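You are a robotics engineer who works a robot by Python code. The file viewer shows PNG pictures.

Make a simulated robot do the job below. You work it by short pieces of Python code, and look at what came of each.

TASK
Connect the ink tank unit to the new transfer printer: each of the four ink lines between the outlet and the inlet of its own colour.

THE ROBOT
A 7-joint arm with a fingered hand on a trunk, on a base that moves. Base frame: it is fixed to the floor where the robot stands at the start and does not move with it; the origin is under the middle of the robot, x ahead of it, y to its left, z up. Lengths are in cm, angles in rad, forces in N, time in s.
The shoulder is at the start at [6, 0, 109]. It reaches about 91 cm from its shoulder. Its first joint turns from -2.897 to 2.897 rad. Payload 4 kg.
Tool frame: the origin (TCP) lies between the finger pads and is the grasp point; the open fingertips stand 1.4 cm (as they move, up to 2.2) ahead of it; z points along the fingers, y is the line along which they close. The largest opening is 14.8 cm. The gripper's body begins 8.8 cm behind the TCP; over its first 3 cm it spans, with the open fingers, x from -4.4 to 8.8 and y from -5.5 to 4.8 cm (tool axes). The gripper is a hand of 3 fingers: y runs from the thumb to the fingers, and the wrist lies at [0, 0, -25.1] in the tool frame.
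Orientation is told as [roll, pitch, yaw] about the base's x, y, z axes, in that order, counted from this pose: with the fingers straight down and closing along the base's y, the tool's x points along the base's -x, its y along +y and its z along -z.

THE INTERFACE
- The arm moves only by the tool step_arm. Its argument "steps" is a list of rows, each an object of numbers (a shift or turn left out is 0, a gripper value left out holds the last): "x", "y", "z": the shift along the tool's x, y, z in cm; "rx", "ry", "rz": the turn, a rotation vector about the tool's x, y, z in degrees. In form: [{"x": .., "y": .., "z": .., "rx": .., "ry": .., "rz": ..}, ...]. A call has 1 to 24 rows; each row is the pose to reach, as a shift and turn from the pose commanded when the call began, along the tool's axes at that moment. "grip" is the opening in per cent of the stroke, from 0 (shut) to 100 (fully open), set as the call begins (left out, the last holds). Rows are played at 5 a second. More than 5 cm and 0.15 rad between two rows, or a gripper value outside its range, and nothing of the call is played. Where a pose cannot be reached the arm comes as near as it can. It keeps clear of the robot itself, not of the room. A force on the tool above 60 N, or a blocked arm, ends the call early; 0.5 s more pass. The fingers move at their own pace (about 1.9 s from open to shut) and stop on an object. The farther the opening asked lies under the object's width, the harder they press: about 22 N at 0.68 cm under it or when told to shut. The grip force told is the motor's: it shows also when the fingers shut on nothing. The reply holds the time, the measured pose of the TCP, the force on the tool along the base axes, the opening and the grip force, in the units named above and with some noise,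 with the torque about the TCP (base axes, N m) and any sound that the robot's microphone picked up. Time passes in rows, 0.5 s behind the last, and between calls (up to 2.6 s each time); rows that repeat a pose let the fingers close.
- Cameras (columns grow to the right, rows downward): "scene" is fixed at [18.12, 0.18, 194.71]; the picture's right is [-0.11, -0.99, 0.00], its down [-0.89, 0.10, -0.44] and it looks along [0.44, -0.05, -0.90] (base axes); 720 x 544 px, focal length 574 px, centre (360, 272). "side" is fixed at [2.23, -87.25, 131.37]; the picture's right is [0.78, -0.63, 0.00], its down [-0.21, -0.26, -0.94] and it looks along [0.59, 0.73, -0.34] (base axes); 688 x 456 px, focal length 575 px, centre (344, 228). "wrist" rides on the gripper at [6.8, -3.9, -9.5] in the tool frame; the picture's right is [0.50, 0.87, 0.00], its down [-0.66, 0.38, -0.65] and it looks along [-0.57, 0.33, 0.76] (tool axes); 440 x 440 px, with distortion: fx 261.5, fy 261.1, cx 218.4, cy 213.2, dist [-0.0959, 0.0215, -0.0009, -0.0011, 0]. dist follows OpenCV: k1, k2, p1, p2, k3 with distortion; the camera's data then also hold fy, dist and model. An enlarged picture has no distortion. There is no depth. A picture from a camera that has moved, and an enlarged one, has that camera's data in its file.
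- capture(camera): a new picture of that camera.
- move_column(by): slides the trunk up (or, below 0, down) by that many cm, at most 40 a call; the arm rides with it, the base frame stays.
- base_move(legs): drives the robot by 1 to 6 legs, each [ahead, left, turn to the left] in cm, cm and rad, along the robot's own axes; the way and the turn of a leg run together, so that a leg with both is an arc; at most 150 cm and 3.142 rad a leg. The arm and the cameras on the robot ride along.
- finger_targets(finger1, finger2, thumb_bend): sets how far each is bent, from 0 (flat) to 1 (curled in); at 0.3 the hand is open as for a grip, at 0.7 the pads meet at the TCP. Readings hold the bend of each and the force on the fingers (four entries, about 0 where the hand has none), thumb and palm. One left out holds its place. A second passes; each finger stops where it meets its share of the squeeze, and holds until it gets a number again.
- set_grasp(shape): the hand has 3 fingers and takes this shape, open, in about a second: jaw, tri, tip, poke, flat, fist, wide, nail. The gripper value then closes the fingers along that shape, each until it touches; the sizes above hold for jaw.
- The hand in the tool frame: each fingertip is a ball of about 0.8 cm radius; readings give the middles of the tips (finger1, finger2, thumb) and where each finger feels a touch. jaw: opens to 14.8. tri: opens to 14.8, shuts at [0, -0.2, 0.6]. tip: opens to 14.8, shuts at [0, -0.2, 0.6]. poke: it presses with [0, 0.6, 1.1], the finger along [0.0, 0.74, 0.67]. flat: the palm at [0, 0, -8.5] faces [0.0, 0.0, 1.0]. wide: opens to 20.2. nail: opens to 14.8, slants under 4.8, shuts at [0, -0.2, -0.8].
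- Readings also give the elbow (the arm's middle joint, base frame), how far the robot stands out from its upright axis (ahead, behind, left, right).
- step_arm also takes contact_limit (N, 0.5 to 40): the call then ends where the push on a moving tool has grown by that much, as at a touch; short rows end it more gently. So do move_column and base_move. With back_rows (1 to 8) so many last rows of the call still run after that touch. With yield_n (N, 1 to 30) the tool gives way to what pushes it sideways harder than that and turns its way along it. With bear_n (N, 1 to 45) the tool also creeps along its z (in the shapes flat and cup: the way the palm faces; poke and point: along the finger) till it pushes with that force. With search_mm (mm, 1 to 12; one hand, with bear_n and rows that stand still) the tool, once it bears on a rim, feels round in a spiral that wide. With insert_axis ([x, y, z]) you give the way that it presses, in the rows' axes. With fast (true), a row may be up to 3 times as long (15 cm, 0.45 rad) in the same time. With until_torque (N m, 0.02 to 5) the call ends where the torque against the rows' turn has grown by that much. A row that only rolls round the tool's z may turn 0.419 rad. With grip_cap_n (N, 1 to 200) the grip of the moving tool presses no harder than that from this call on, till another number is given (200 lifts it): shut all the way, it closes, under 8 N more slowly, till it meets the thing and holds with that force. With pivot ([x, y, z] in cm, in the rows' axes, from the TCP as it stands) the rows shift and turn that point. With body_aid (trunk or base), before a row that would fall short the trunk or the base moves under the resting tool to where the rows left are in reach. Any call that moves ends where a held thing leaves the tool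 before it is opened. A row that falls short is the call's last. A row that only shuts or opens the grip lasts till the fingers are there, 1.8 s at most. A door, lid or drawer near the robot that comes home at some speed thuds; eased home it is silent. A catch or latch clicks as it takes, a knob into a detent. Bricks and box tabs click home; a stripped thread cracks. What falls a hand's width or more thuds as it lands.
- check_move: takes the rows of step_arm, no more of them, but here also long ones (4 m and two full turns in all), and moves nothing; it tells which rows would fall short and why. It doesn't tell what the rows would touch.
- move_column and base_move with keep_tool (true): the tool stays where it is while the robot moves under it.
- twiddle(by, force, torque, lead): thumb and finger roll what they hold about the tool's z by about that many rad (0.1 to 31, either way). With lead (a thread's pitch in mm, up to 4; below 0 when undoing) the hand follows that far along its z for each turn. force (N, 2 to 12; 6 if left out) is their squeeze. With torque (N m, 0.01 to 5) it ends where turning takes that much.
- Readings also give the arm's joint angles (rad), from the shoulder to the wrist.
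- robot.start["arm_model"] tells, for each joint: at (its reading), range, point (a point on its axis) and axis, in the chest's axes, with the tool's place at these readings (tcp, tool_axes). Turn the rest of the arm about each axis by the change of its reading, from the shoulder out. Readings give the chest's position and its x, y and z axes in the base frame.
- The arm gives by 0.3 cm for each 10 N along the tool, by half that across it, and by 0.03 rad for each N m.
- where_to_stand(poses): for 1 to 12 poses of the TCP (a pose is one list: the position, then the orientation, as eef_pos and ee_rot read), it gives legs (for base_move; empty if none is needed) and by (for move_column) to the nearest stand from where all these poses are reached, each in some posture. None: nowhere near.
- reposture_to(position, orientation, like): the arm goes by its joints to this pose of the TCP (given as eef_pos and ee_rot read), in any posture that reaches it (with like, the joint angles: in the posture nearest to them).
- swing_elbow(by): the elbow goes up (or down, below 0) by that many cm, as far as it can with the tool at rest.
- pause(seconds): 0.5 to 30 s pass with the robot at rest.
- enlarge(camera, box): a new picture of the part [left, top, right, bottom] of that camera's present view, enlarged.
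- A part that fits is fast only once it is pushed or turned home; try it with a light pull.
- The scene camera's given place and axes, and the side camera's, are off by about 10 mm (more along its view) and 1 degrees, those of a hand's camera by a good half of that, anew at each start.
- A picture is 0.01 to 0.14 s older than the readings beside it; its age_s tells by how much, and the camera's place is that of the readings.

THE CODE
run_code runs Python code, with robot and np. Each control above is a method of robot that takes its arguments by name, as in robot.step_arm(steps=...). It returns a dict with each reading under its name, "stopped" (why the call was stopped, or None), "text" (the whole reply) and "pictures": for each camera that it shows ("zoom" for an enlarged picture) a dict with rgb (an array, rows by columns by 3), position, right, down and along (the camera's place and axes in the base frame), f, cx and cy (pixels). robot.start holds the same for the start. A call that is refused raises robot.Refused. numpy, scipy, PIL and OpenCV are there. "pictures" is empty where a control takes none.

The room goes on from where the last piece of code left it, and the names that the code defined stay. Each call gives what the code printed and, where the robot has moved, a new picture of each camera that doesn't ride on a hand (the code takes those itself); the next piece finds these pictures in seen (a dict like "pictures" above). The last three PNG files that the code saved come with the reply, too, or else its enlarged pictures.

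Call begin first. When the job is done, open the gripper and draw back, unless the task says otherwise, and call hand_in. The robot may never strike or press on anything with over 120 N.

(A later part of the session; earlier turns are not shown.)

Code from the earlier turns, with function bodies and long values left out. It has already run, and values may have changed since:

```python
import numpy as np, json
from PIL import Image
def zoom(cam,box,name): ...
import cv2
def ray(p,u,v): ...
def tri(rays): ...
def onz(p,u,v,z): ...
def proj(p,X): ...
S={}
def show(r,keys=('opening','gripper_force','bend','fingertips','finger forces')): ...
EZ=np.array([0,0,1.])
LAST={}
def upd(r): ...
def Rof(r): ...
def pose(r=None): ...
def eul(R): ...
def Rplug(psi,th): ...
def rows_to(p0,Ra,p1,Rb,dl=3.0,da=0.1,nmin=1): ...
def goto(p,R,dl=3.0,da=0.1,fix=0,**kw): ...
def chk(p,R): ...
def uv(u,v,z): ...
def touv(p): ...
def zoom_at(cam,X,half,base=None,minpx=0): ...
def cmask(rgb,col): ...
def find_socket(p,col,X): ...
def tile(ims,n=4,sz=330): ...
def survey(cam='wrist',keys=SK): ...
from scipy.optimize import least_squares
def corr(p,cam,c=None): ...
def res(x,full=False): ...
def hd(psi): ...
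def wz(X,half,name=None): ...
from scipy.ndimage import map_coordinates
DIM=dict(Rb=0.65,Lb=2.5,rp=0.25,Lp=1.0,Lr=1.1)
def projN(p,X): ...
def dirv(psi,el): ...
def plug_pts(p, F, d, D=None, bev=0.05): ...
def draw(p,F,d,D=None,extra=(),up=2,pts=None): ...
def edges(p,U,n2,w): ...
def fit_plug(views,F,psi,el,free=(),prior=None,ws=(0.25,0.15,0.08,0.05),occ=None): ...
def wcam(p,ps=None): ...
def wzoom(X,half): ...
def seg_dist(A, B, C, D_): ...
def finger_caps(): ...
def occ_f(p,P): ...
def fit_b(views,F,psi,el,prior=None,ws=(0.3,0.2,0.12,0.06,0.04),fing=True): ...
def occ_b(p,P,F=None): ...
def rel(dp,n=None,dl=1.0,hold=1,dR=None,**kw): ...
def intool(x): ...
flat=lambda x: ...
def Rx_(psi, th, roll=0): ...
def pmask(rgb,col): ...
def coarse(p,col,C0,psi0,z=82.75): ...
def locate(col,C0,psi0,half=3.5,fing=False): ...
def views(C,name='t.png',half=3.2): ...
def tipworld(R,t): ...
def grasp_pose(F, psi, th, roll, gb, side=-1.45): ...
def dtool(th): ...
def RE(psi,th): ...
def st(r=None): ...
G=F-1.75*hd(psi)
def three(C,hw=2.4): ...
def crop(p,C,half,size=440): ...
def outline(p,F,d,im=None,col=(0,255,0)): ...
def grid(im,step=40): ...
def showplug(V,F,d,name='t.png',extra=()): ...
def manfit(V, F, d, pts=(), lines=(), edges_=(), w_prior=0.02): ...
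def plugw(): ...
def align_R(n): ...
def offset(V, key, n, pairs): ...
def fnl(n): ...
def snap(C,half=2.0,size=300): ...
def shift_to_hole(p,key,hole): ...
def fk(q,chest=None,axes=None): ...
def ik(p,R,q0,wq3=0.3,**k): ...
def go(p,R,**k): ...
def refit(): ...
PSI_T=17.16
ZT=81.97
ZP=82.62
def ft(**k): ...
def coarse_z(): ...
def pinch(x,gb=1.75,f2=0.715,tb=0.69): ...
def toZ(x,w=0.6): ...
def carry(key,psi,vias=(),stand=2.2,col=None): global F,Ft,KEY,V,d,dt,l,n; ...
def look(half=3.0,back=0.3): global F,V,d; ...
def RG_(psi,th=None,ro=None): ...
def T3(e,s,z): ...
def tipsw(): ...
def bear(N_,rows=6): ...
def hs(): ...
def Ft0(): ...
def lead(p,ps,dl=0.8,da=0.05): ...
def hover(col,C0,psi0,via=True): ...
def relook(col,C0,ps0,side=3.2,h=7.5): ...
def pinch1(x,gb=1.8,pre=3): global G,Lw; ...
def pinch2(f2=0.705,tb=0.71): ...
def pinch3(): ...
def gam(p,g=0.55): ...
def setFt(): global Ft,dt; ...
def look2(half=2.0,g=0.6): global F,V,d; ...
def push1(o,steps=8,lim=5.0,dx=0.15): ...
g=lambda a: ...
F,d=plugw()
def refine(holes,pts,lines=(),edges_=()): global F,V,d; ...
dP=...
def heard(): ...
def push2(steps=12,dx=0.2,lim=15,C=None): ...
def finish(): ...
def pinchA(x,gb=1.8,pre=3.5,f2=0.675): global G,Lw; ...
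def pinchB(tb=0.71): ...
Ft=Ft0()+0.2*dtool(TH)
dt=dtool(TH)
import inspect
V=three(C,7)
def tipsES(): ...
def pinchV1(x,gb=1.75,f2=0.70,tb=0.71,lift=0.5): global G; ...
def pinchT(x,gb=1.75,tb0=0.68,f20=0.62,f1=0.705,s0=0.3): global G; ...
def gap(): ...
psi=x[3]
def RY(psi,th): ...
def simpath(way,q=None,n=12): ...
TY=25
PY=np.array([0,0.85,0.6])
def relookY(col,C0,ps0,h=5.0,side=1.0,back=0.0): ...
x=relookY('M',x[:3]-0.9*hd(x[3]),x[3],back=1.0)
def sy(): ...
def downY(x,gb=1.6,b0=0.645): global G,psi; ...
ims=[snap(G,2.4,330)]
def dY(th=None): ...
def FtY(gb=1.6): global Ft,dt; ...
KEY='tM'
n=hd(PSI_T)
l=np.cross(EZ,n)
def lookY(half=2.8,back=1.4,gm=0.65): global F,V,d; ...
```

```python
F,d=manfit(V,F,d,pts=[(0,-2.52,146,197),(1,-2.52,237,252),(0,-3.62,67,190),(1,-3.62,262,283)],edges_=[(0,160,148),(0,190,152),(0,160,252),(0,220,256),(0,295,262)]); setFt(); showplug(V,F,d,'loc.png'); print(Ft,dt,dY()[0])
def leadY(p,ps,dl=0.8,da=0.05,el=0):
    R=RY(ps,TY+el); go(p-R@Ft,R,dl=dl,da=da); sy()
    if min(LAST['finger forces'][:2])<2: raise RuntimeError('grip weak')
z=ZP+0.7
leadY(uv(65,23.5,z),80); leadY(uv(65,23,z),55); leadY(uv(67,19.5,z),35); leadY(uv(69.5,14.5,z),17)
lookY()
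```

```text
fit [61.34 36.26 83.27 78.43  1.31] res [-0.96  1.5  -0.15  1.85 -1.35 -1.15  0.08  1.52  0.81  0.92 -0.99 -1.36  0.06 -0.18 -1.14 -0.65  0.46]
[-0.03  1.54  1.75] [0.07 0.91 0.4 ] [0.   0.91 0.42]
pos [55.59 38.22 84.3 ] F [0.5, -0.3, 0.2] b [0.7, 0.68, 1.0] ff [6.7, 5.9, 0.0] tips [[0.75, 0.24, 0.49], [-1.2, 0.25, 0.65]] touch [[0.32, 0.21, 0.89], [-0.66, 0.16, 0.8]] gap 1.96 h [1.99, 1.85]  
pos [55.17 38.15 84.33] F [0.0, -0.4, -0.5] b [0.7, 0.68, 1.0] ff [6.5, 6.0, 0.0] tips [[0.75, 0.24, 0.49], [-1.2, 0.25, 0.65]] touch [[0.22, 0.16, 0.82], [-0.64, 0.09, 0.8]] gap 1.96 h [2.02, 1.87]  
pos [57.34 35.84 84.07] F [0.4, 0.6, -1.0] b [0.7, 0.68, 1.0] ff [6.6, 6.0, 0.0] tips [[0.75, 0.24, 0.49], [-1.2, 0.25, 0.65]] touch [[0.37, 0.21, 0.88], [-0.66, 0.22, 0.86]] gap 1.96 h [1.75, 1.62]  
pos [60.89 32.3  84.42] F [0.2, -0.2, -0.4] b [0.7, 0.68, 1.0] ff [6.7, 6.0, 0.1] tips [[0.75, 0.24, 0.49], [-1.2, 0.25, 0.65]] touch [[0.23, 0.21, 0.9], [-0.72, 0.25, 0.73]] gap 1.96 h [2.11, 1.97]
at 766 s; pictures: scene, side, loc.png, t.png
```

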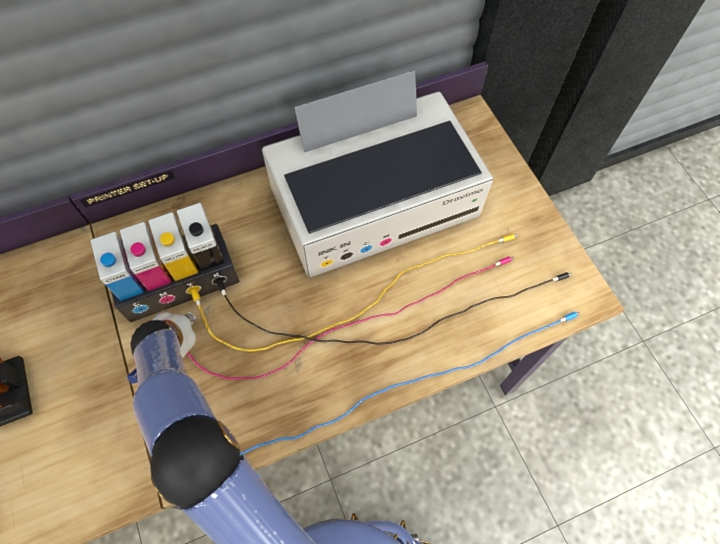

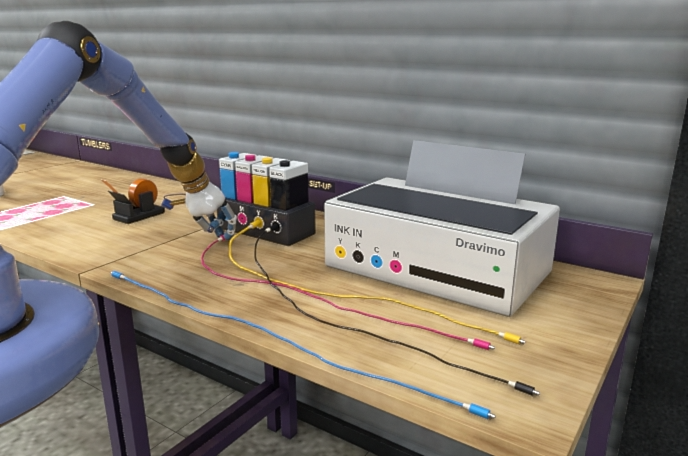

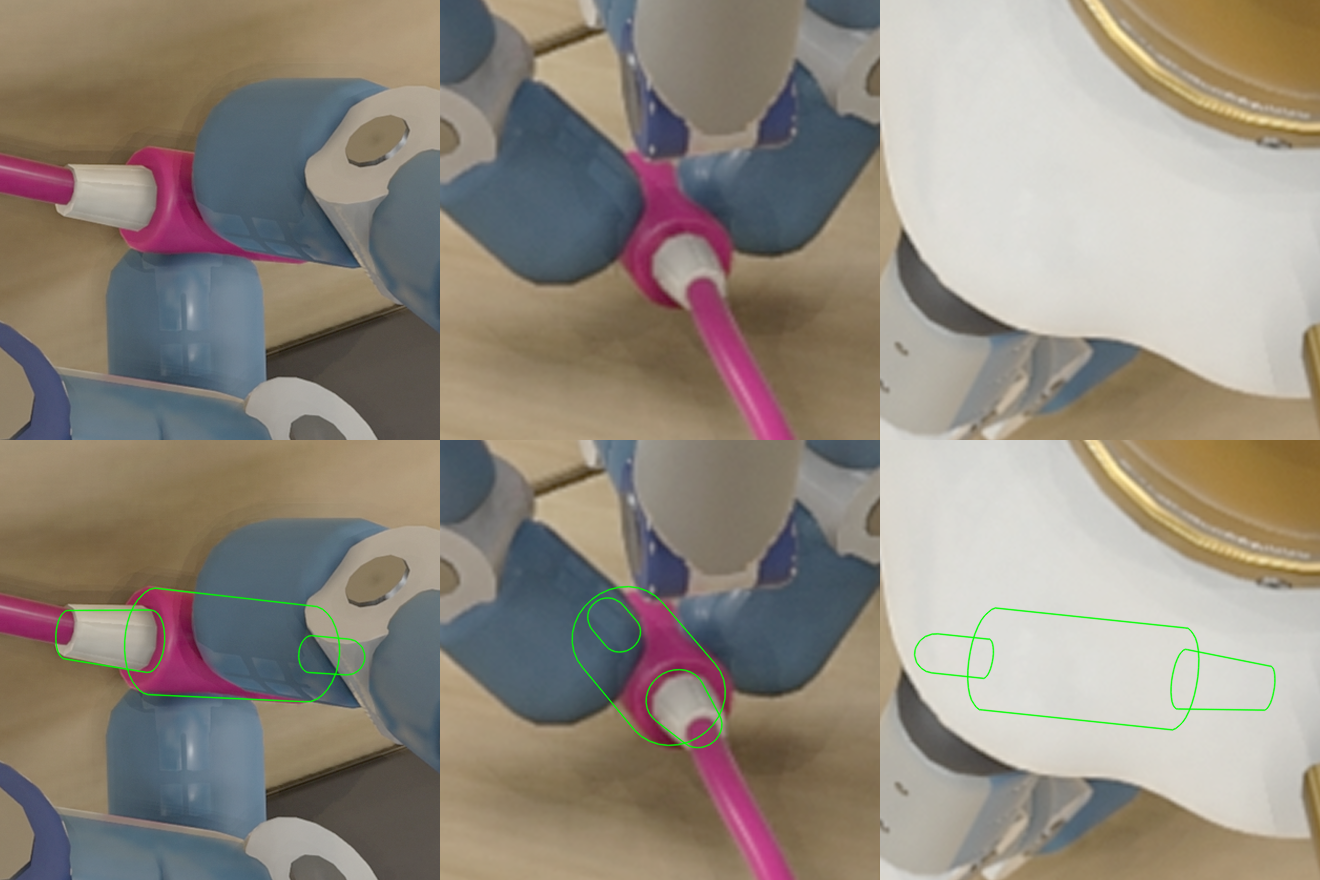

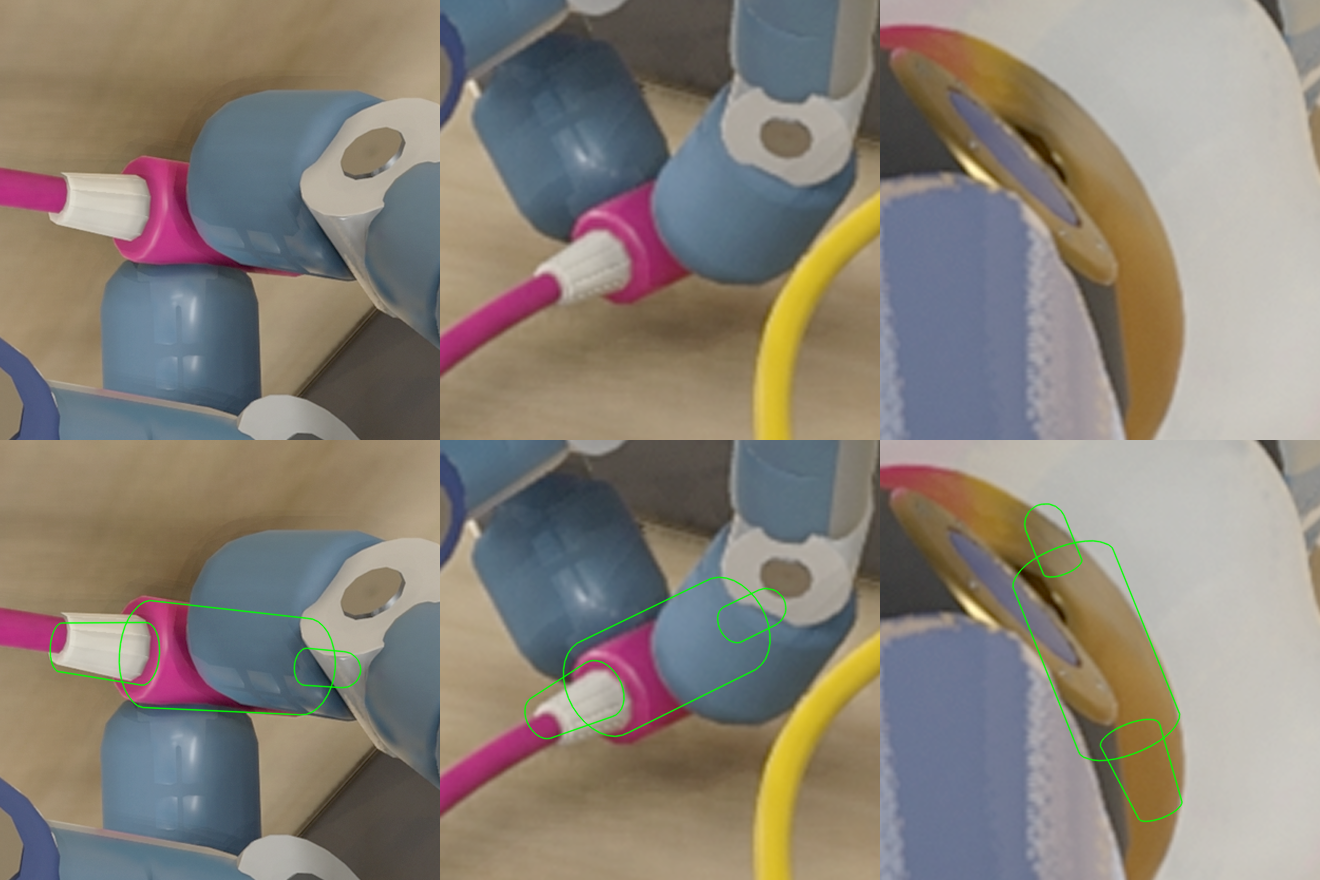

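```python
leadY(S[KEY]-4.0*n-1.5*EZ,PSI_T,dl=0.6); leadY(S[KEY]-3.6*n,PSI_T,dl=0.6); upd(robot.pause(seconds=0.5))
def lookB(half=3.6,gm=0.6,size=660):
    global V,F,d
    F,d=plugw(); C=(F-3.0*d+S[KEY])/2
    w=wzoom(C,half+0.2); s=corr(zoom_at('side',C,half+0.3),'side')
    V=[gam(crop(p,C,half,size),gm) for p in (w,s)]
    showplug(V,F,d,extra=[S[KEY]])
lookB(4.2)
```

```text
pos [61.9  32.12 85.91] F [0.5, 0.9, -0.3] b [0.7, 0.68, 1.0] ff [6.5, 6.0, 0.0] tips [[0.75, 0.24, 0.49], [-1.2, 0.25, 0.65]] touch [[0.32, 0.17, 0.82], [-0.69, 0.25, 0.76]] gap 1.96 h [3.6, 3.45]  
pos [62.35 32.35 87.28] F [-0.9, -0.8, -0.5] b [0.7, 0.68, 1.0] ff [6.5, 6.0, 0.0] tips [[0.75, 0.24, 0.49], [-1.2, 0.25, 0.65]] touch [[0.27, 0.14, 0.81], [-0.71, 0.18, 0.87]] gap 1.96 h [4.97, 4.82]
at 769 s; pictures: scene, side, t.png
```

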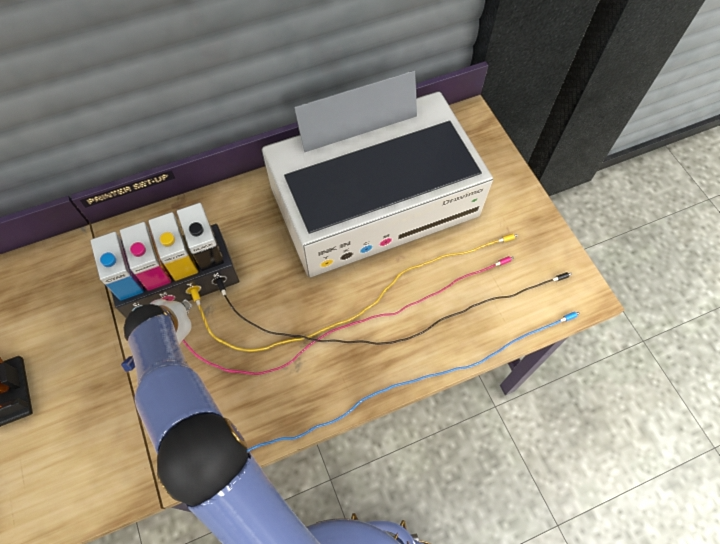

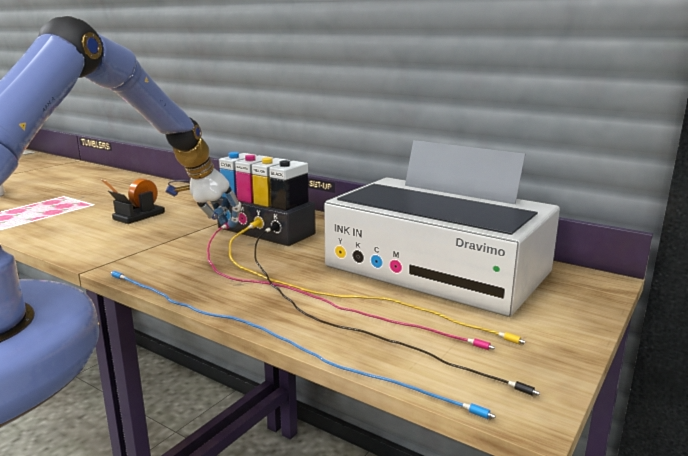

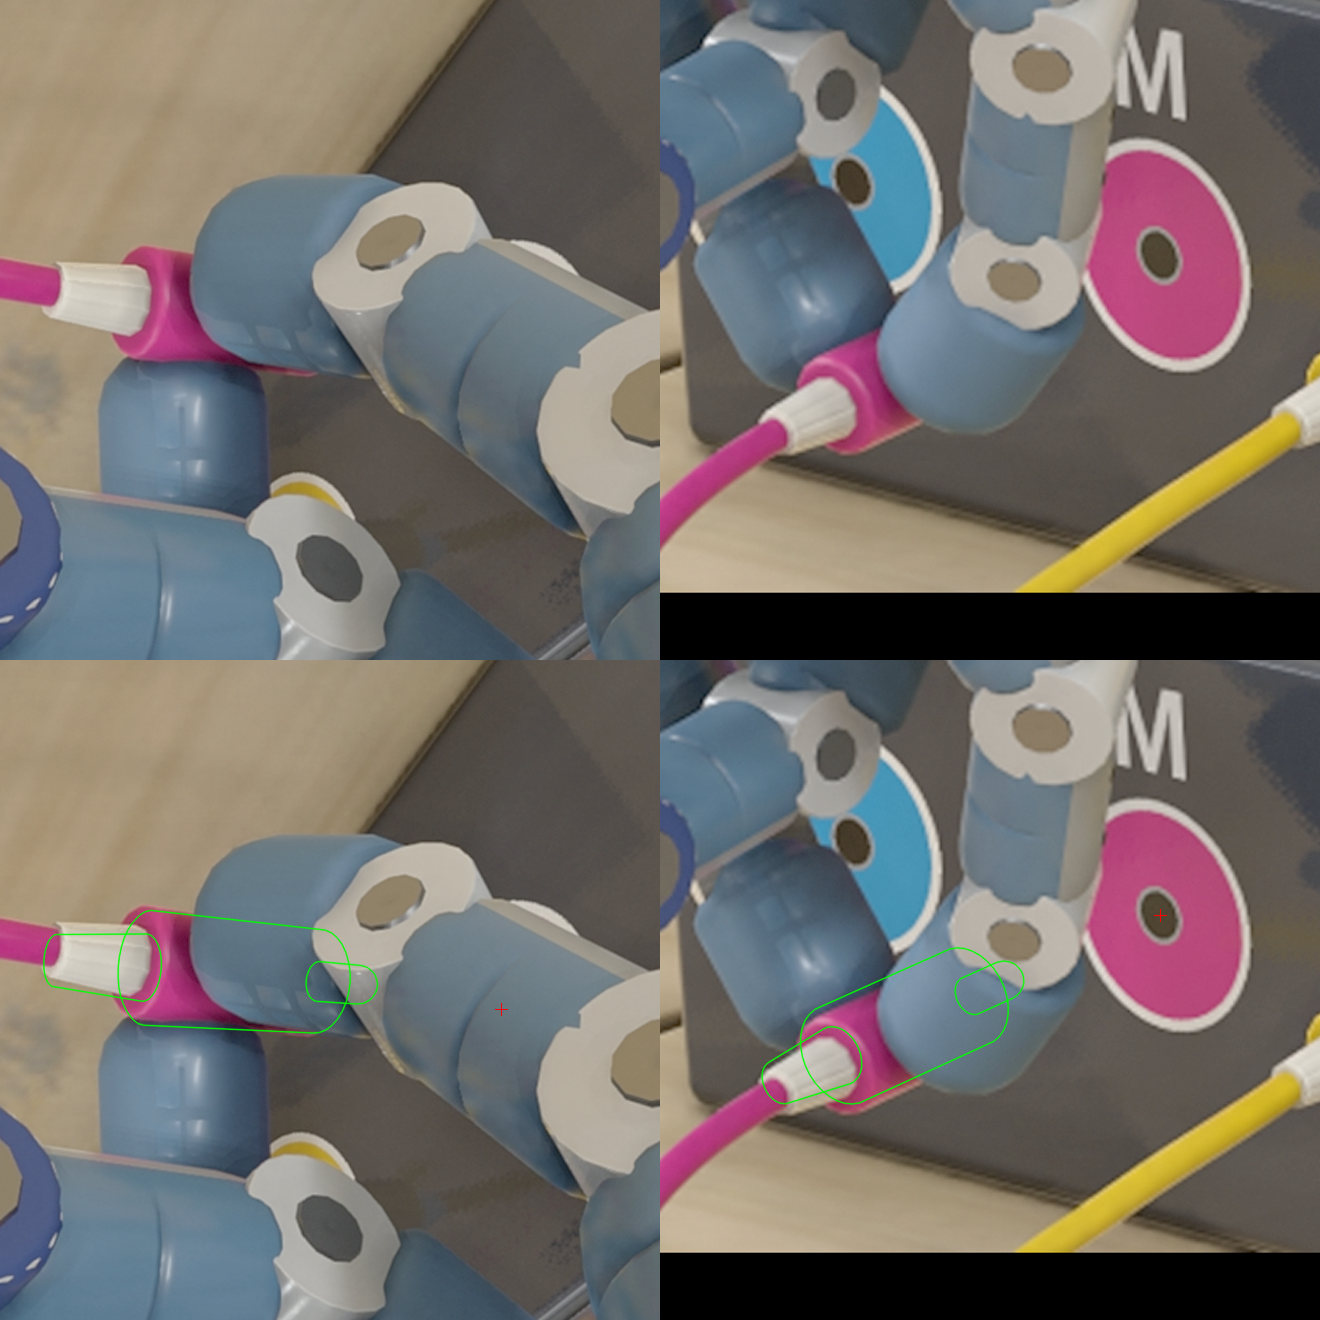

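```python
NK=dict(r0=0.40,r1=0.30)
def hpts(p,F,d):
    Lb,Rb=DIM['Lb'],DIM['Rb']; v=p['position']-(F-d*Lb/2); w=v-(v@d)*d; dist=np.linalg.norm(w); a=w/dist; b=np.cross(d,a); sg=1 if v@d<0 else -1
    P=[];T=[];Nn=[];part=[]
    for s in (1,-1):
        c=Rb/dist; nn=a*c+s*b*np.sqrt(1-c*c)
        for t in np.linspace(0.15,Lb-0.15,18): P.append(F-d*t+nn*Rb);T.append(d);Nn.append(nn);part.append(0)
        for t in np.linspace(0.45,1.0,7): r=NK['r0']+(NK['r1']-NK['r0'])*t/1.1; P.append(F-d*(Lb+t)+s*b*r);T.append(d);Nn.append(s*b);part.append(1)
        for t in np.linspace(0.45,0.65,3): P.append(F+d*t+s*b*DIM['rp']);T.append(d);Nn.append(s*b);part.append(3)
    for t in np.radians(np.r_[np.linspace(-75,-38,6),np.linspace(38,75,6)]):
        nn=-sg*a*np.cos(t)+b*np.sin(t); P.append(F-d*(Lb-0.02)+nn*(Rb-0.02));T.append(np.cross(d,nn));Nn.append(nn-d);part.append(2)
    for t in np.radians(np.linspace(-70,70,11)):
        nn=sg*a*np.cos(t)+b*np.sin(t); P.append(F-d*0.02+nn*(Rb-0.02));T.append(np.cross(d,nn));Nn.append(nn+d);part.append(4)
    P=np.array(P);T=np.array(T);Nn=np.array(Nn); U=projN(p,P); t2=projN(p,P+0.01*T)-U; m=np.column_stack([t2[:,1],-t2[:,0]]); m/=np.linalg.norm(m,axis=1)[:,None]
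    m*=np.sign((m*(projN(p,P+0.01*Nn)-U)).sum(1))[:,None]
    return U,m,np.array(part)
def classes(p,col):
    rgb=p.get('raw',p['rgb']); hsv=cv2.cvtColor(cv2.GaussianBlur(rgb,(0,0),1),cv2.COLOR_RGB2HSV).astype(int); h,s,v=hsv[...,0],hsv[...,1],hsv[...,2]
    pm=pmask(rgb,col)
    if col=='C': pm=(h>=95)&(h<=108)&(s>185)&(v>60)
    if col=='K': pm=(v<48)&(s<110)
    return pm,(s<62)&(v>70)&~pm
def fitH(V,col,F,d,ws=(0.25,0.15,0.1,0.06),prior=None,quiet=False,shift=False):
    x=np.r_[F,np.degrees(np.arctan2(d[1],d[0])),np.degrees(np.arcsin(d[2]))]; x0=x.copy(); CL=[classes(p,col) for p in V]
    for w in ws:
        E=[]
        for p,(pm,wm) in zip(V,CL):
            U,m,part=hpts(p,x[:3],dirv(x[3],x[4])); sc=p['f']/((x[:3]-p['position'])@p['along'])
            e,ok=edges(dict(rgb=p.get('raw',p['rgb'])),U,m,max(2.5,w*sc))
            H,W=pm.shape; at=lambda M,Q:M[np.clip(np.round(Q[:,1]).astype(int),0,H-1),np.clip(np.round(Q[:,0]).astype(int),0,W-1)]
            i_=e-0.06*sc*m; o_=e+0.07*sc*m
            ok&=np.where(part==1,at(wm,i_),np.where(part==3,False,at(pm,i_)&~at(pm,o_)))
            E.append((e,m,ok,sc,part))
        def f(x):
            o=[(((hpts(p,x[:3],dirv(x[3],x[4]))[0]-e)*m).sum(1)/sc/max(0.015,w/5))[ok] for p,(e,m,ok,sc,part) in zip(V,E)]
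            return np.concatenate(o+[(x-x0)*np.r_[2,2,2,.1,.1]]+([prior(x)] if prior else []))
        so=least_squares(f,x,loss='cauchy',x_scale=np.r_[.1,.1,.1,2,2]); x=so.x
    sd=np.sqrt(np.abs(np.diag(np.linalg.pinv(so.jac.T@so.jac)))); F=x[:3]; d=dirv(x[3],x[4]); ims=[]
    for p,(e,m,ok,sc,part) in zip(V,E):
        im=outline(p,F,d)
        for u in e[ok]: cv2.circle(im,tuple(int(round(a)) for a in u),2,(255,255,0) if col!='Y' else (255,0,0),-1)
        cv2.drawMarker(im,tuple(int(round(a)) for a in projN(p,S[KEY])[0]),(255,0,0),cv2.MARKER_CROSS,12,1); ims.append(im)
    Image.fromarray(np.hstack(ims)).save('loc.png')
    q=F+0.9*d-S[KEY]; print('fitH',np.round(x,2),'sd',sd,'n',[int(e[2].sum()) for e in E],'pin tip (ahead,left,up)',np.array([q@n,q@l,q[2]]))
    return F,d
def viewsH(C,half,size=660,gm=0.6,cams=('wrist','side')):
    out=[]
    for cam in cams:
        p=wzoom(C,half+0.2) if cam=='wrist' else corr(zoom_at(cam,C,half+0.6,minpx=38 if cam=='side' else 45),cam)
        p=crop(p,C,half,size); q=gam(p,gm); q['raw']=p['rgb']; out.append(q)
    return out
F,d=plugw(); V=viewsH(F-1.2*d,3.4)
F,d=fitH(V,'M',F,d)
```

```text
fitH [64.36 32.84 86.3  19.01  2.81] sd [0.01 0.01 0.01 0.29 0.25] n [32, 32] pin tip (ahead,left,up) [-2.68 -0.09 -0.11]
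at 769 s; pictures: loc.png
```

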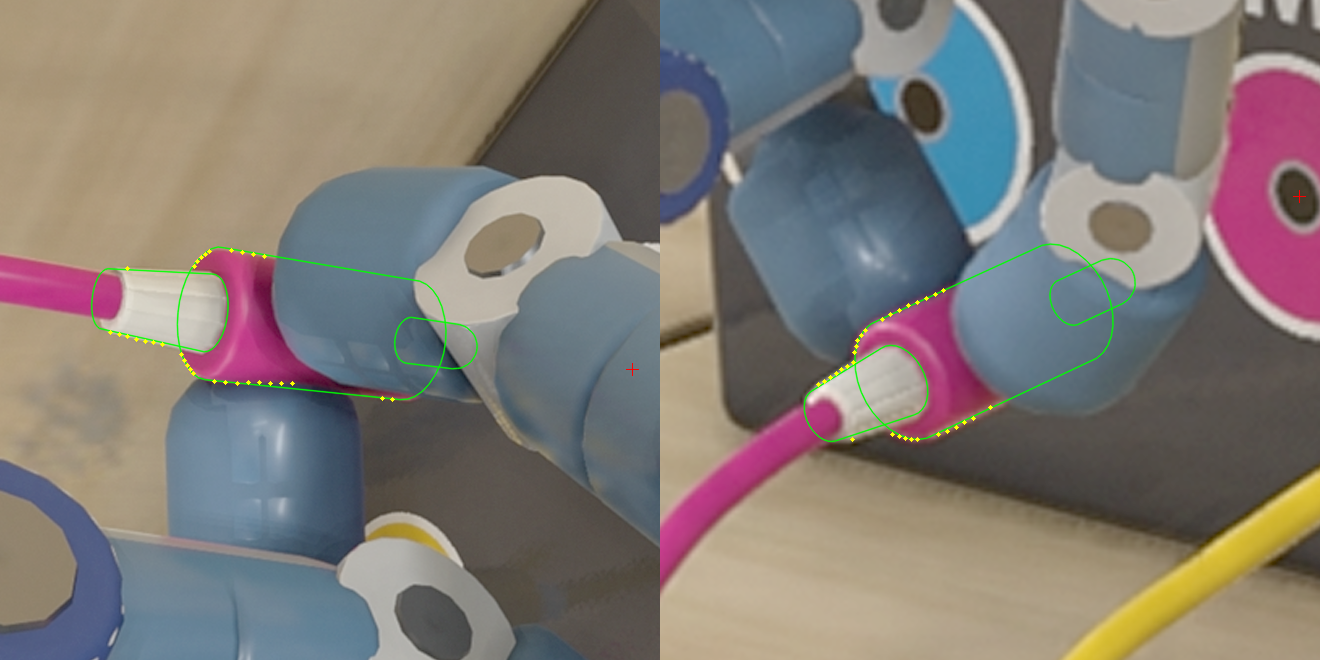

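```python
def alignH(dist,col,move=True):
    global F,d,V
    setFt(); R=align_R(n); P0,R0=pose()
    tgt=S[KEY]-(0.9+dist)*n
    go(tgt-R@Ft,R,dl=0.5,da=0.04,contact_limit=3); upd(robot.pause(seconds=0.5)); sy()
    F,d=plugw(); V=viewsH(F-1.0*d,3.2); F,d=fitH(V,col,F,d)
alignH(0.6,'M')
```

```text
pos [64.33 33.1  87.59] F [-0.33, 0.13, 0.23] b [0.7, 0.68, 1.0] ff [6.4, 5.9, 0.0] tips [[0.75, 0.24, 0.49], [-1.2, 0.25, 0.65]] touch [[0.39, 0.25, 0.9], [-0.76, 0.25, 0.8]] gap 1.96 h [5.25, 5.11]  
fitH [66.28 33.52 86.52 17.46  0.05] sd [0.01 0.02 0.02 0.46 0.32] n [32, 34] pin tip (ahead,left,up) [-0.65 -0.03  0.06]
at 771 s; pictures: scene, side, loc.png
```

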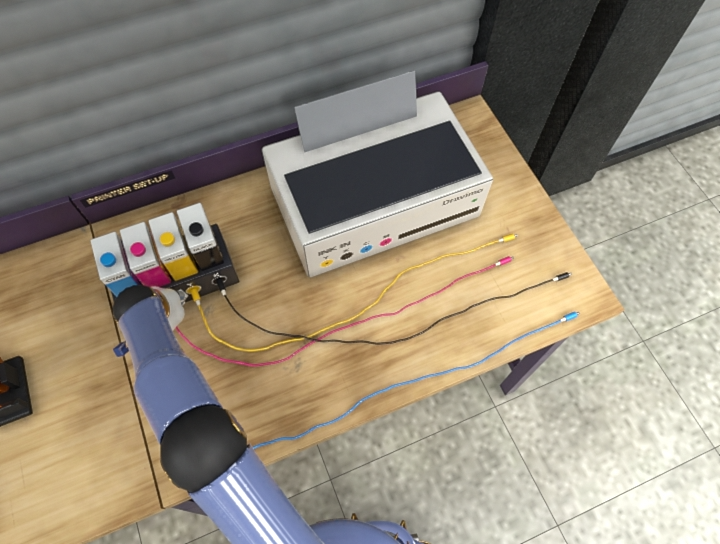

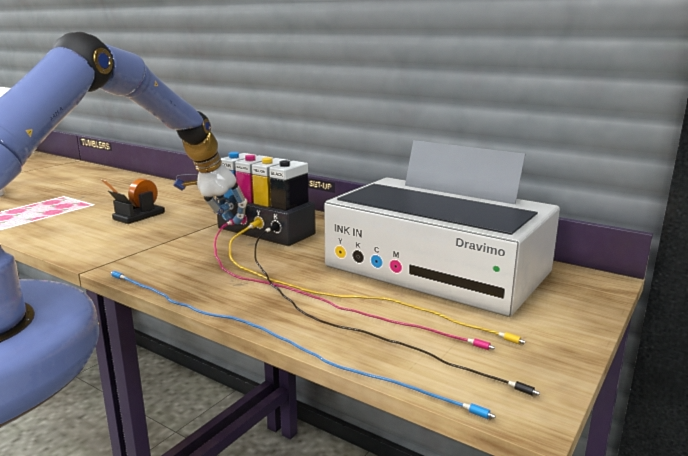

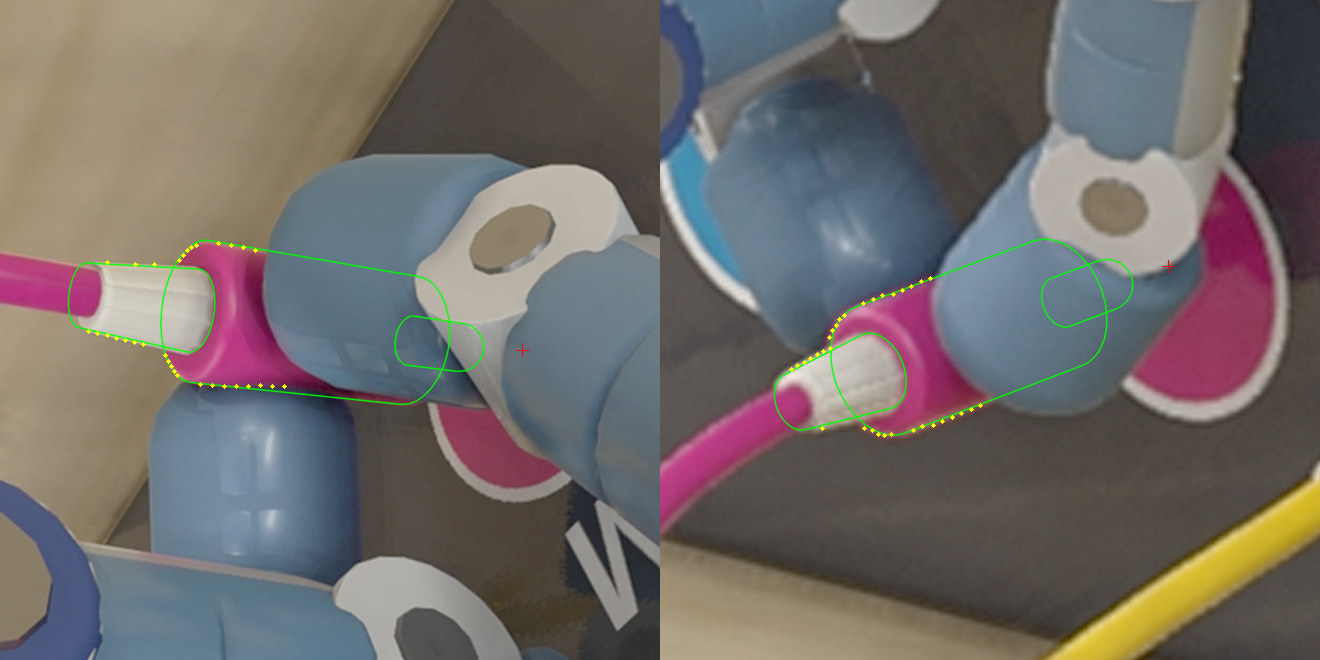

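```python
def ringfit(p,key,Rr,free_r=False,w=0.22,show=None):
    rgb=p.get('raw',p['rgb']); pm=classes(p,key[1])[0]; t=np.radians(np.arange(0,360,4)); rad=np.cos(t)[:,None]*l+np.sin(t)[:,None]*EZ
    sc=p['f']/((S[key]-p['position'])@p['along']); x=np.zeros(3)
    def pr(x):
        X=S[key]+x[0]*p['right']+x[1]*p['down']+(Rr+x[2])*rad; U=projN(p,X); t2=projN(p,X+0.01*np.cross(n,rad))-U
        m=np.column_stack([t2[:,1],-t2[:,0]]); m/=np.linalg.norm(m,axis=1)[:,None]; m*=np.sign((m*(U-projN(p,S[key]))).sum(1))[:,None]; return U,m
    H,W=pm.shape; at=lambda M,Q:M[np.clip(np.round(Q[:,1]).astype(int),0,H-1),np.clip(np.round(Q[:,0]).astype(int),0,W-1)]
    wh=cv2.GaussianBlur(rgb.min(2).astype(np.float32),(0,0),1.0)
    for ww in (w,w/2):
        U,m=pr(x); s=np.arange(-ww*sc,ww*sc,0.5); Q=U[:,None]+s[None,:,None]*m[:,None]
        Vv=map_coordinates(wh,[Q[...,1],Q[...,0]],order=1,mode='nearest'); gr=np.gradient(Vv,axis=1); j=gr.argmax(1); e=U+s[j][:,None]*m
        ok=(gr.max(1)>2)&at(pm,e-0.08*sc*m)&(j>0)&(j<len(s)-1)&(at(wh,e+0.04*sc*m)>80)
        if ok.sum()<6: print('ring: too few'); return p,None
        so=least_squares(lambda x:np.r_[(((pr(x)[0]-e)*m).sum(1)/sc/0.015)[ok],x[:2]/0.3,x[2]/(1 if free_r else 1e-4)],x,loss='cauchy',x_scale=.05); x=so.x
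    q=dict(p); q['position']=p['position']-x[0]*p['right']-x[1]*p['down']
    if show is not None:
        im=p['rgb'].copy(); cv2.polylines(im,[(pr(x)[0]*8).astype(np.int32)],True,(0,255,0),1,cv2.LINE_AA,3)
        for u in e[ok]: cv2.circle(im,tuple(int(round(a)) for a in u),2,(255,0,0),-1)
        show.append(im)
    print('ring',key,np.round(x,3),int(ok.sum())); return q,x
sh=[]; _=ringfit(V[1],'tM',1.35,True,show=sh); _=ringfit(V[0],'tM',1.35,True,show=sh); Image.fromarray(np.hstack(sh)).save('t.png')
```

```text
ring tM [0.01 0.   0.05] 43
ring tM [-0.04  0.08  0.05] 25
at 771 s; pictures: t.png
```

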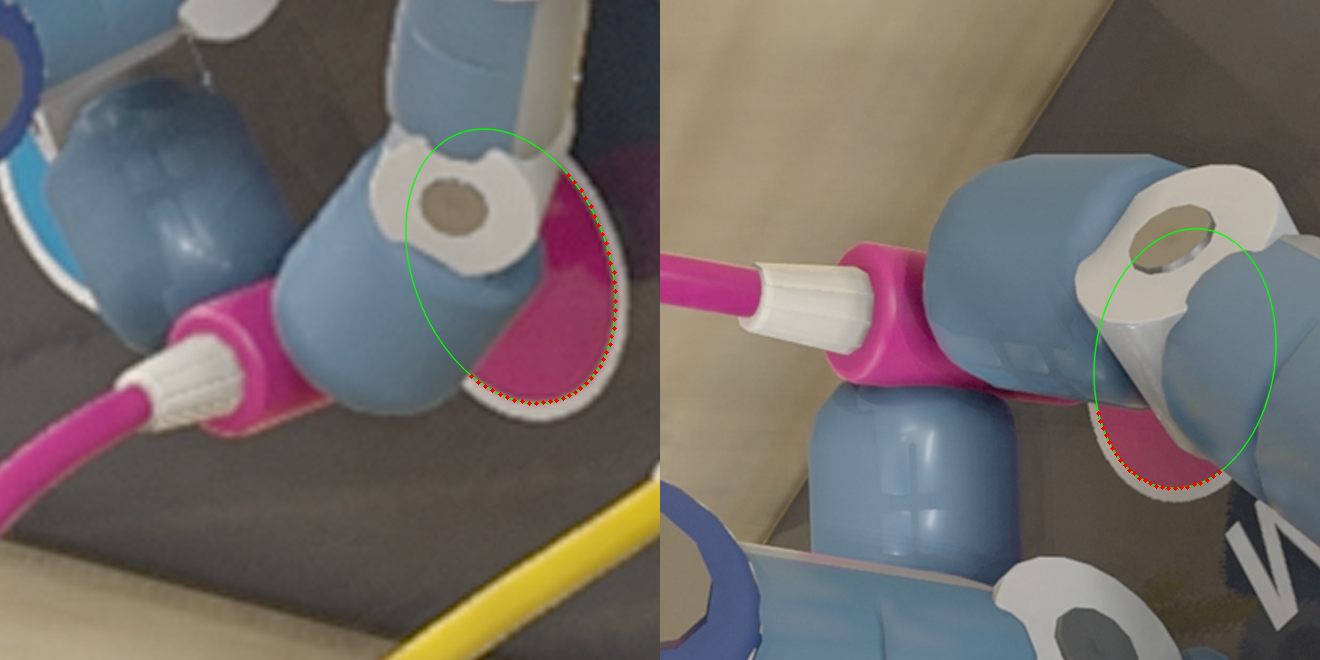

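```python
def measure(col,half=3.2):
    global F,d,V,dP
    F,d=plugw(); V=viewsH(F-1.0*d,half); w0=V[0]['position'].copy()
    V=[ringfit(p,KEY,1.40)[0] for p in V]; dP=V[0]['position']-w0
    F,d=fitH(V,col,F+dP,d); q=F+0.9*d-S[KEY]; o=np.array([q@n,q@l,q[2]])
    F=F-dP; setFt(); return o
def pushY(o,steps=10,lim=5.5,dx=0.15):
    rel(-o[1]*l-o[2]*EZ+max(0,-o[0]-0.2)*n,n=4,hold=3,contact_limit=3); sy(); C=S[KEY]-2.0*n
    ims=[g(snap(C,2.8,260))]
    for i in range(steps):
        rel(dx*n,n=2,hold=3,contact_limit=6); print(i,fnl(n),'tip',round(float((plugw()[0]+dP+0.9*n-S[KEY])@n),2),end=' '); sy(); ims.append(g(snap(C,2.8,260)))
        if LAST['stopped'] or fnl(n)[0]<-lim or min(LAST['finger forces'][:2])<3.5: break
    Image.fromarray(tile(ims[-10:],min(5,len(ims)),260)).save('t.png')
o=measure('M'); pushY(o,steps=4,lim=3)
```

```text
ring tM [-0.04  0.08 -0.  ] 25
ring tM [ 0.01 -0.   -0.  ] 43
fitH [66.28 33.59 86.48 17.14  0.07] sd [0.01 0.02 0.01 0.41 0.31] n [30, 34] pin tip (ahead,left,up) [-0.62  0.03  0.02]
pos [64.69 33.04 87.42] F [-0.02, 0.49, -0.08] b [0.7, 0.68, 1.0] ff [6.4, 6.0, 0.0] tips [[0.75, 0.24, 0.49], [-1.2, 0.25, 0.65]] touch [[0.48, 0.16, 0.9], [-0.72, 0.17, 0.82]] gap 1.96 h [5.08, 4.94]  
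0 [-0.15 -0.06 -0.18] tip -0.09 pos [64.83 33.28 87.54] F [-0.13, -0.1, -0.18] b [0.7, 0.68, 1.0] ff [6.6, 6.0, 0.0] tips [[0.86, 0.23, 0.48], [-1.2, 0.25, 0.65]] touch [[0.38, 0.21, 1.03], [-0.7, 0.08, 0.77]] gap 2.07 h [5.21, 5.06]  
1 [-1.79  0.44  0.24] tip 0.11 pos [65.04 33.26 87.63] F [-1.84, -0.11, 0.24] b [0.7, 0.68, 1.0] ff [6.6, 5.9, 0.1] tips [[0.94, 0.11, 0.55], [-1.04, 0.22, 0.6]] touch [[0.42, 0.21, 0.98], [-0.61, 0.08, 0.76]] gap 1.98 h [5.19, 5.19]  
2 [-2.72  0.05  0.4 ] tip 0.15 pos [65.1  33.21 87.55] F [-2.61, -0.75, 0.4] b [0.7, 0.68, 1.0] ff [6.9, 5.9, 0.0] tips [[0.94, 0.11, 0.55], [-1.04, 0.22, 0.6]] touch [[0.35, 0.19, 1.02], [-0.62, 0.14, 0.77]] gap 1.98 h [5.11, 5.11]  
3 [-3.01  0.46  0.46] tip 0.17 pos [65.1  33.27 87.54] F [-3.01, -0.45, 0.46] b [0.7, 0.69, 1.0] ff [6.9, 6.2, 0.0] tips [[0.95, -0.01, 0.5], [-1.04, 0.22, 0.6]] touch [[0.37, 0.14, 0.99], [-0.61, 0.08, 0.82]] gap 2.01 h [5.1, 5.1]
at 778 s; pictures: scene, side, loc.png, t.png
```

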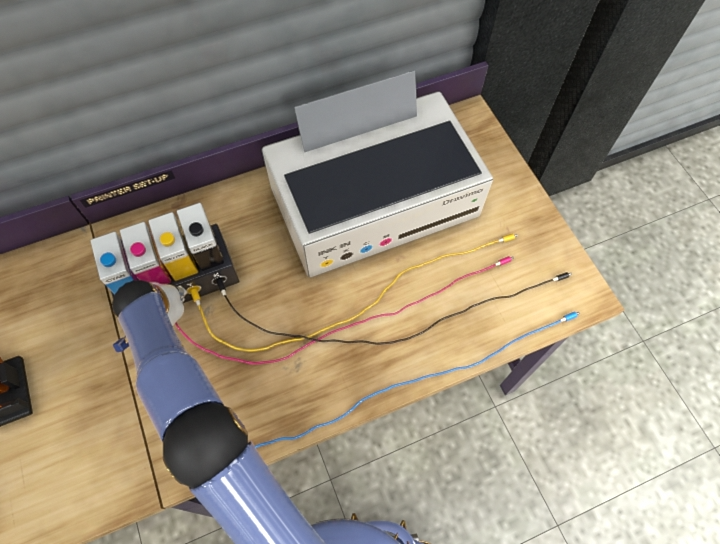

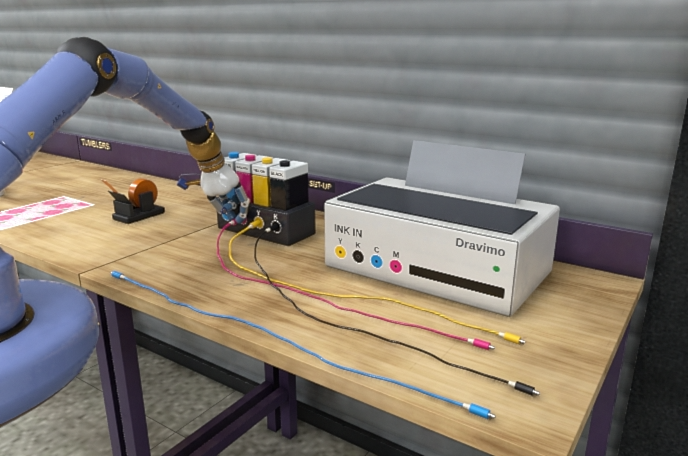

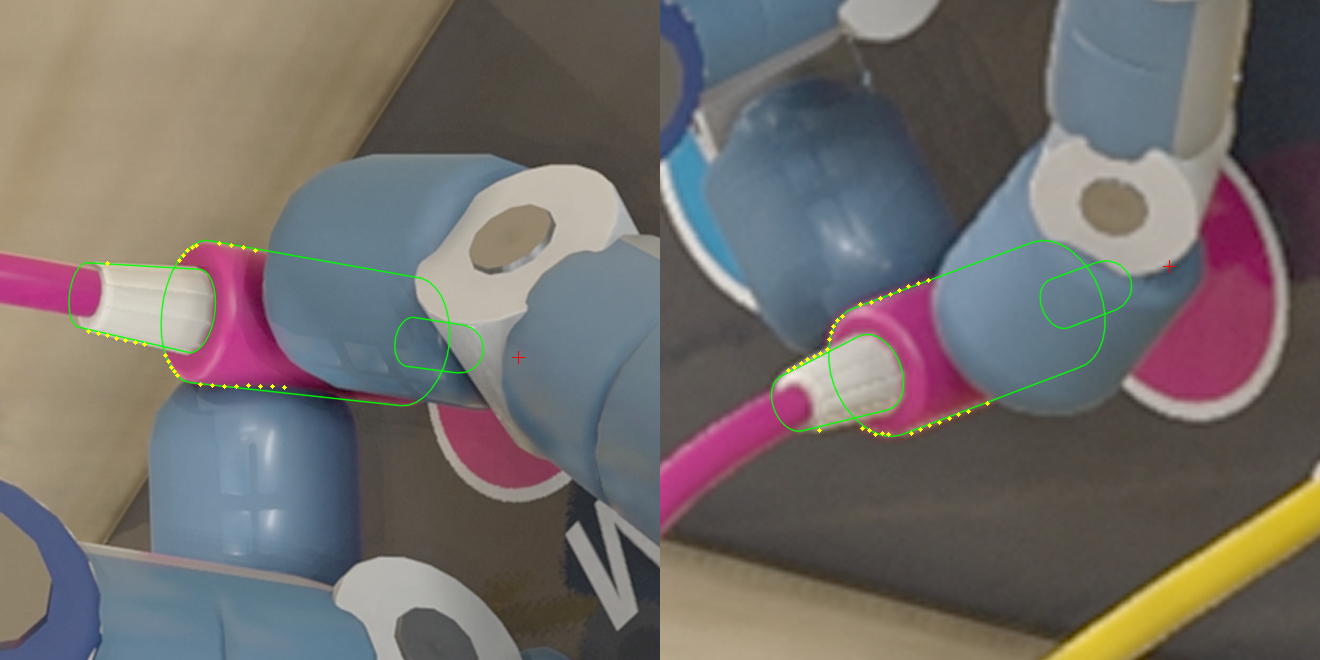

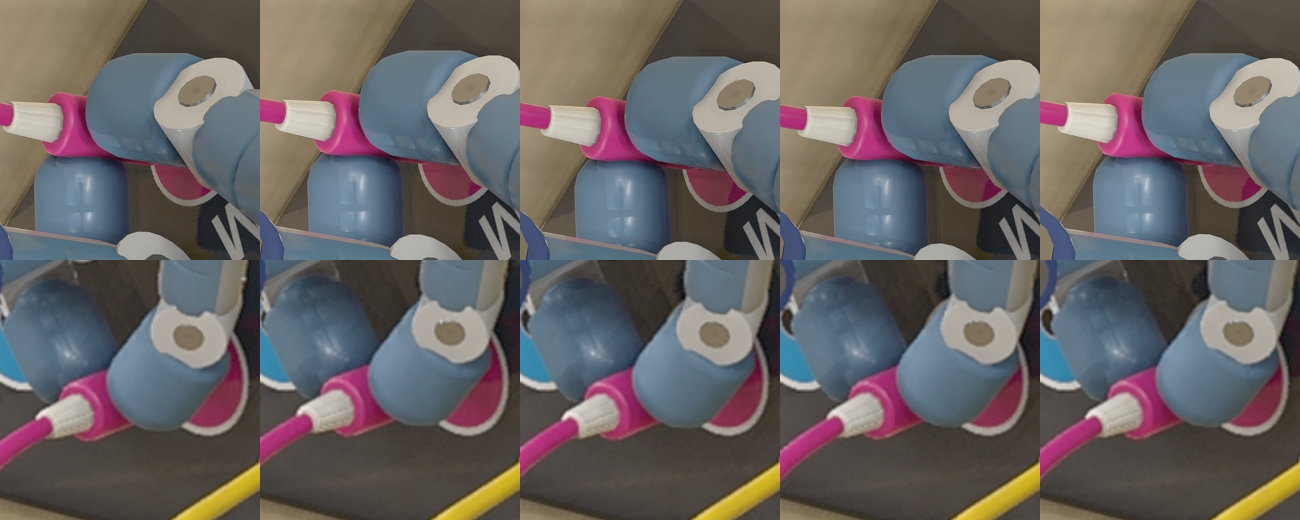

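```python
o=measure('M')
```

```text
ring: too few
ring tM [ 0.01 -0.01  0.  ] 19
fitH [66.92 33.67 86.45 18.17  1.09] sd [0.01 0.01 0.01 0.34 0.29] n [33, 34] pin tip (ahead,left,up) [ 0.01 -0.06  0.01]
at 778 s; pictures: loc.png
```

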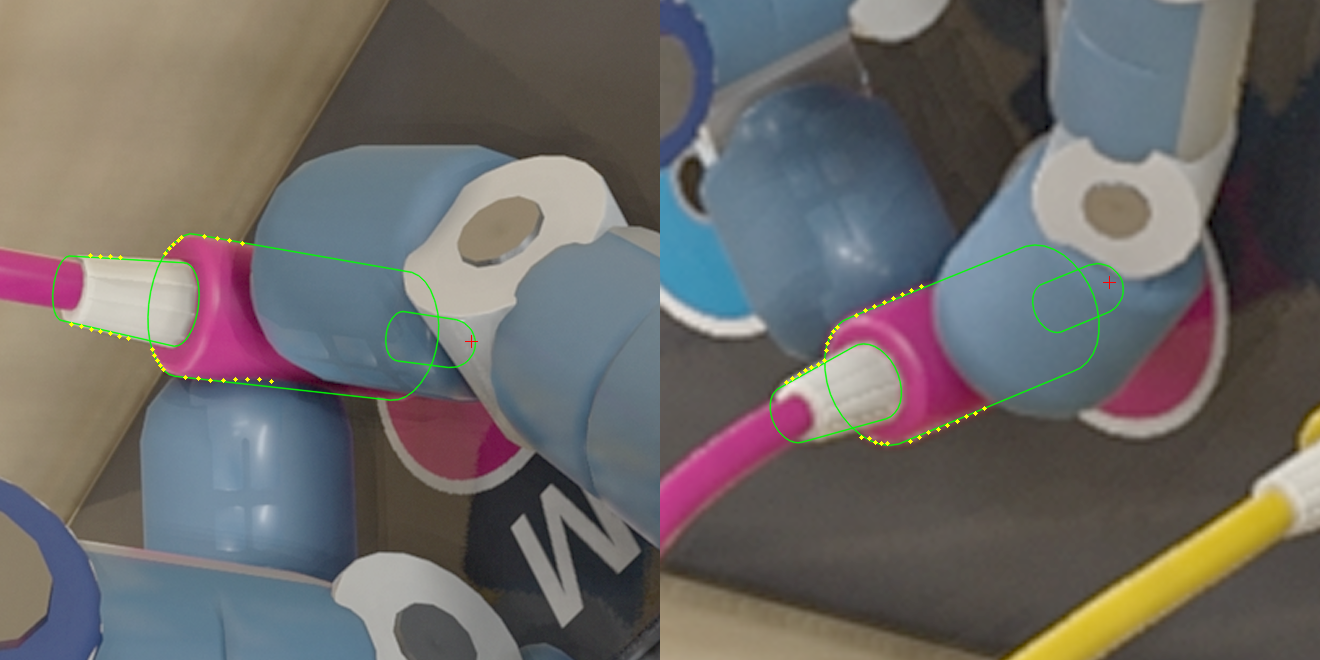

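```python
src=inspect.getsource(ringfit).replace("(gr.max(1)>2)","(gr.max(1)>1.2)").replace(">80)",">45)"); exec(src)
o=measure('M')
for i in range(4):
    rel(0.15*n-np.clip(o[1],-.05,.05)*l,n=2,hold=3,contact_limit=6); print(i,fnl(n),end=' '); sy(); o=measure('M')
    if LAST['stopped'] or fnl(n)[0]<-5.5 or min(LAST['finger forces'][:2])<4: break
```

```text
ring tM [-0.07  0.04 -0.  ] 26
ring tM [ 0.01 -0.01  0.  ] 25
fitH [66.96 33.73 86.43 18.07  1.17] sd [0.01 0.02 0.01 0.36 0.29] n [30, 34] pin tip (ahead,left,up) [ 0.07 -0.02 -0.01]
0 [-3.87  0.28  0.54] pos [65.17 33.33 87.52] F [-3.78, -0.87, 0.54] b [0.71, 0.69, 1.0] ff [7.0, 6.5, 0.1] tips [[0.95, -0.01, 0.5], [-1.05, 0.05, 0.56]] touch [[0.5, 0.02, 1.05], [-0.69, -0.04, 0.85]] gap 2.00 h [5.08, 5.05]  
ring tM [-0.13  0.02  0.  ] 28
ring tM [ 0.01 -0.01 -0.  ] 24
fitH [67.02 33.76 86.41 17.71  1.27] sd [0.01 0.01 0.01 0.34 0.28] n [33, 34] pin tip (ahead,left,up) [ 0.13 -0.02 -0.03]
1 [-5.16  0.02  0.56] pos [65.47 33.35 87.64] F [-4.94, -1.5, 0.56] b [0.71, 0.69, 1.0] ff [7.4, 6.8, 0.0] tips [[0.92, -0.06, 0.5], [-1.04, 0.06, 0.43]] touch [[0.33, 0.03, 0.86], [-0.72, -0.11, 0.82]] gap 1.96 h [5.18, 5.3]  
ring tM [-0.08  0.12  0.  ] 27
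ring tM [ 0.01 -0.01  0.  ] 25
fitH [67.1  33.79 86.44 17.24 -0.22] sd [0.01 0.02 0.01 0.36 0.27] n [32, 34] pin tip (ahead,left,up) [ 0.22 -0.02 -0.02]
2 [-5.91  0.07  0.5 ] pos [65.46 33.48 87.63] F [-5.67, -1.68, 0.5] b [0.71, 0.69, 1.0] ff [7.5, 6.9, 0.0] tips [[0.81, -0.14, 0.36], [-1.12, -0.09, 0.49]] touch [[0.35, -0.14, 0.85], [-0.62, -0.24, 0.74]] gap 1.94 h [5.27, 5.18]  
ring tM [-0.1   0.02  0.  ] 15
ring tM [ 0.01 -0.01  0.  ] 25
fitH [67.1  33.82 86.45 16.91 -0.36] sd [0.01 0.01 0.01 0.35 0.3 ] n [34, 36] pin tip (ahead,left,up) [ 0.23  0.   -0.01]
at 781 s; pictures: scene, side, loc.png
```

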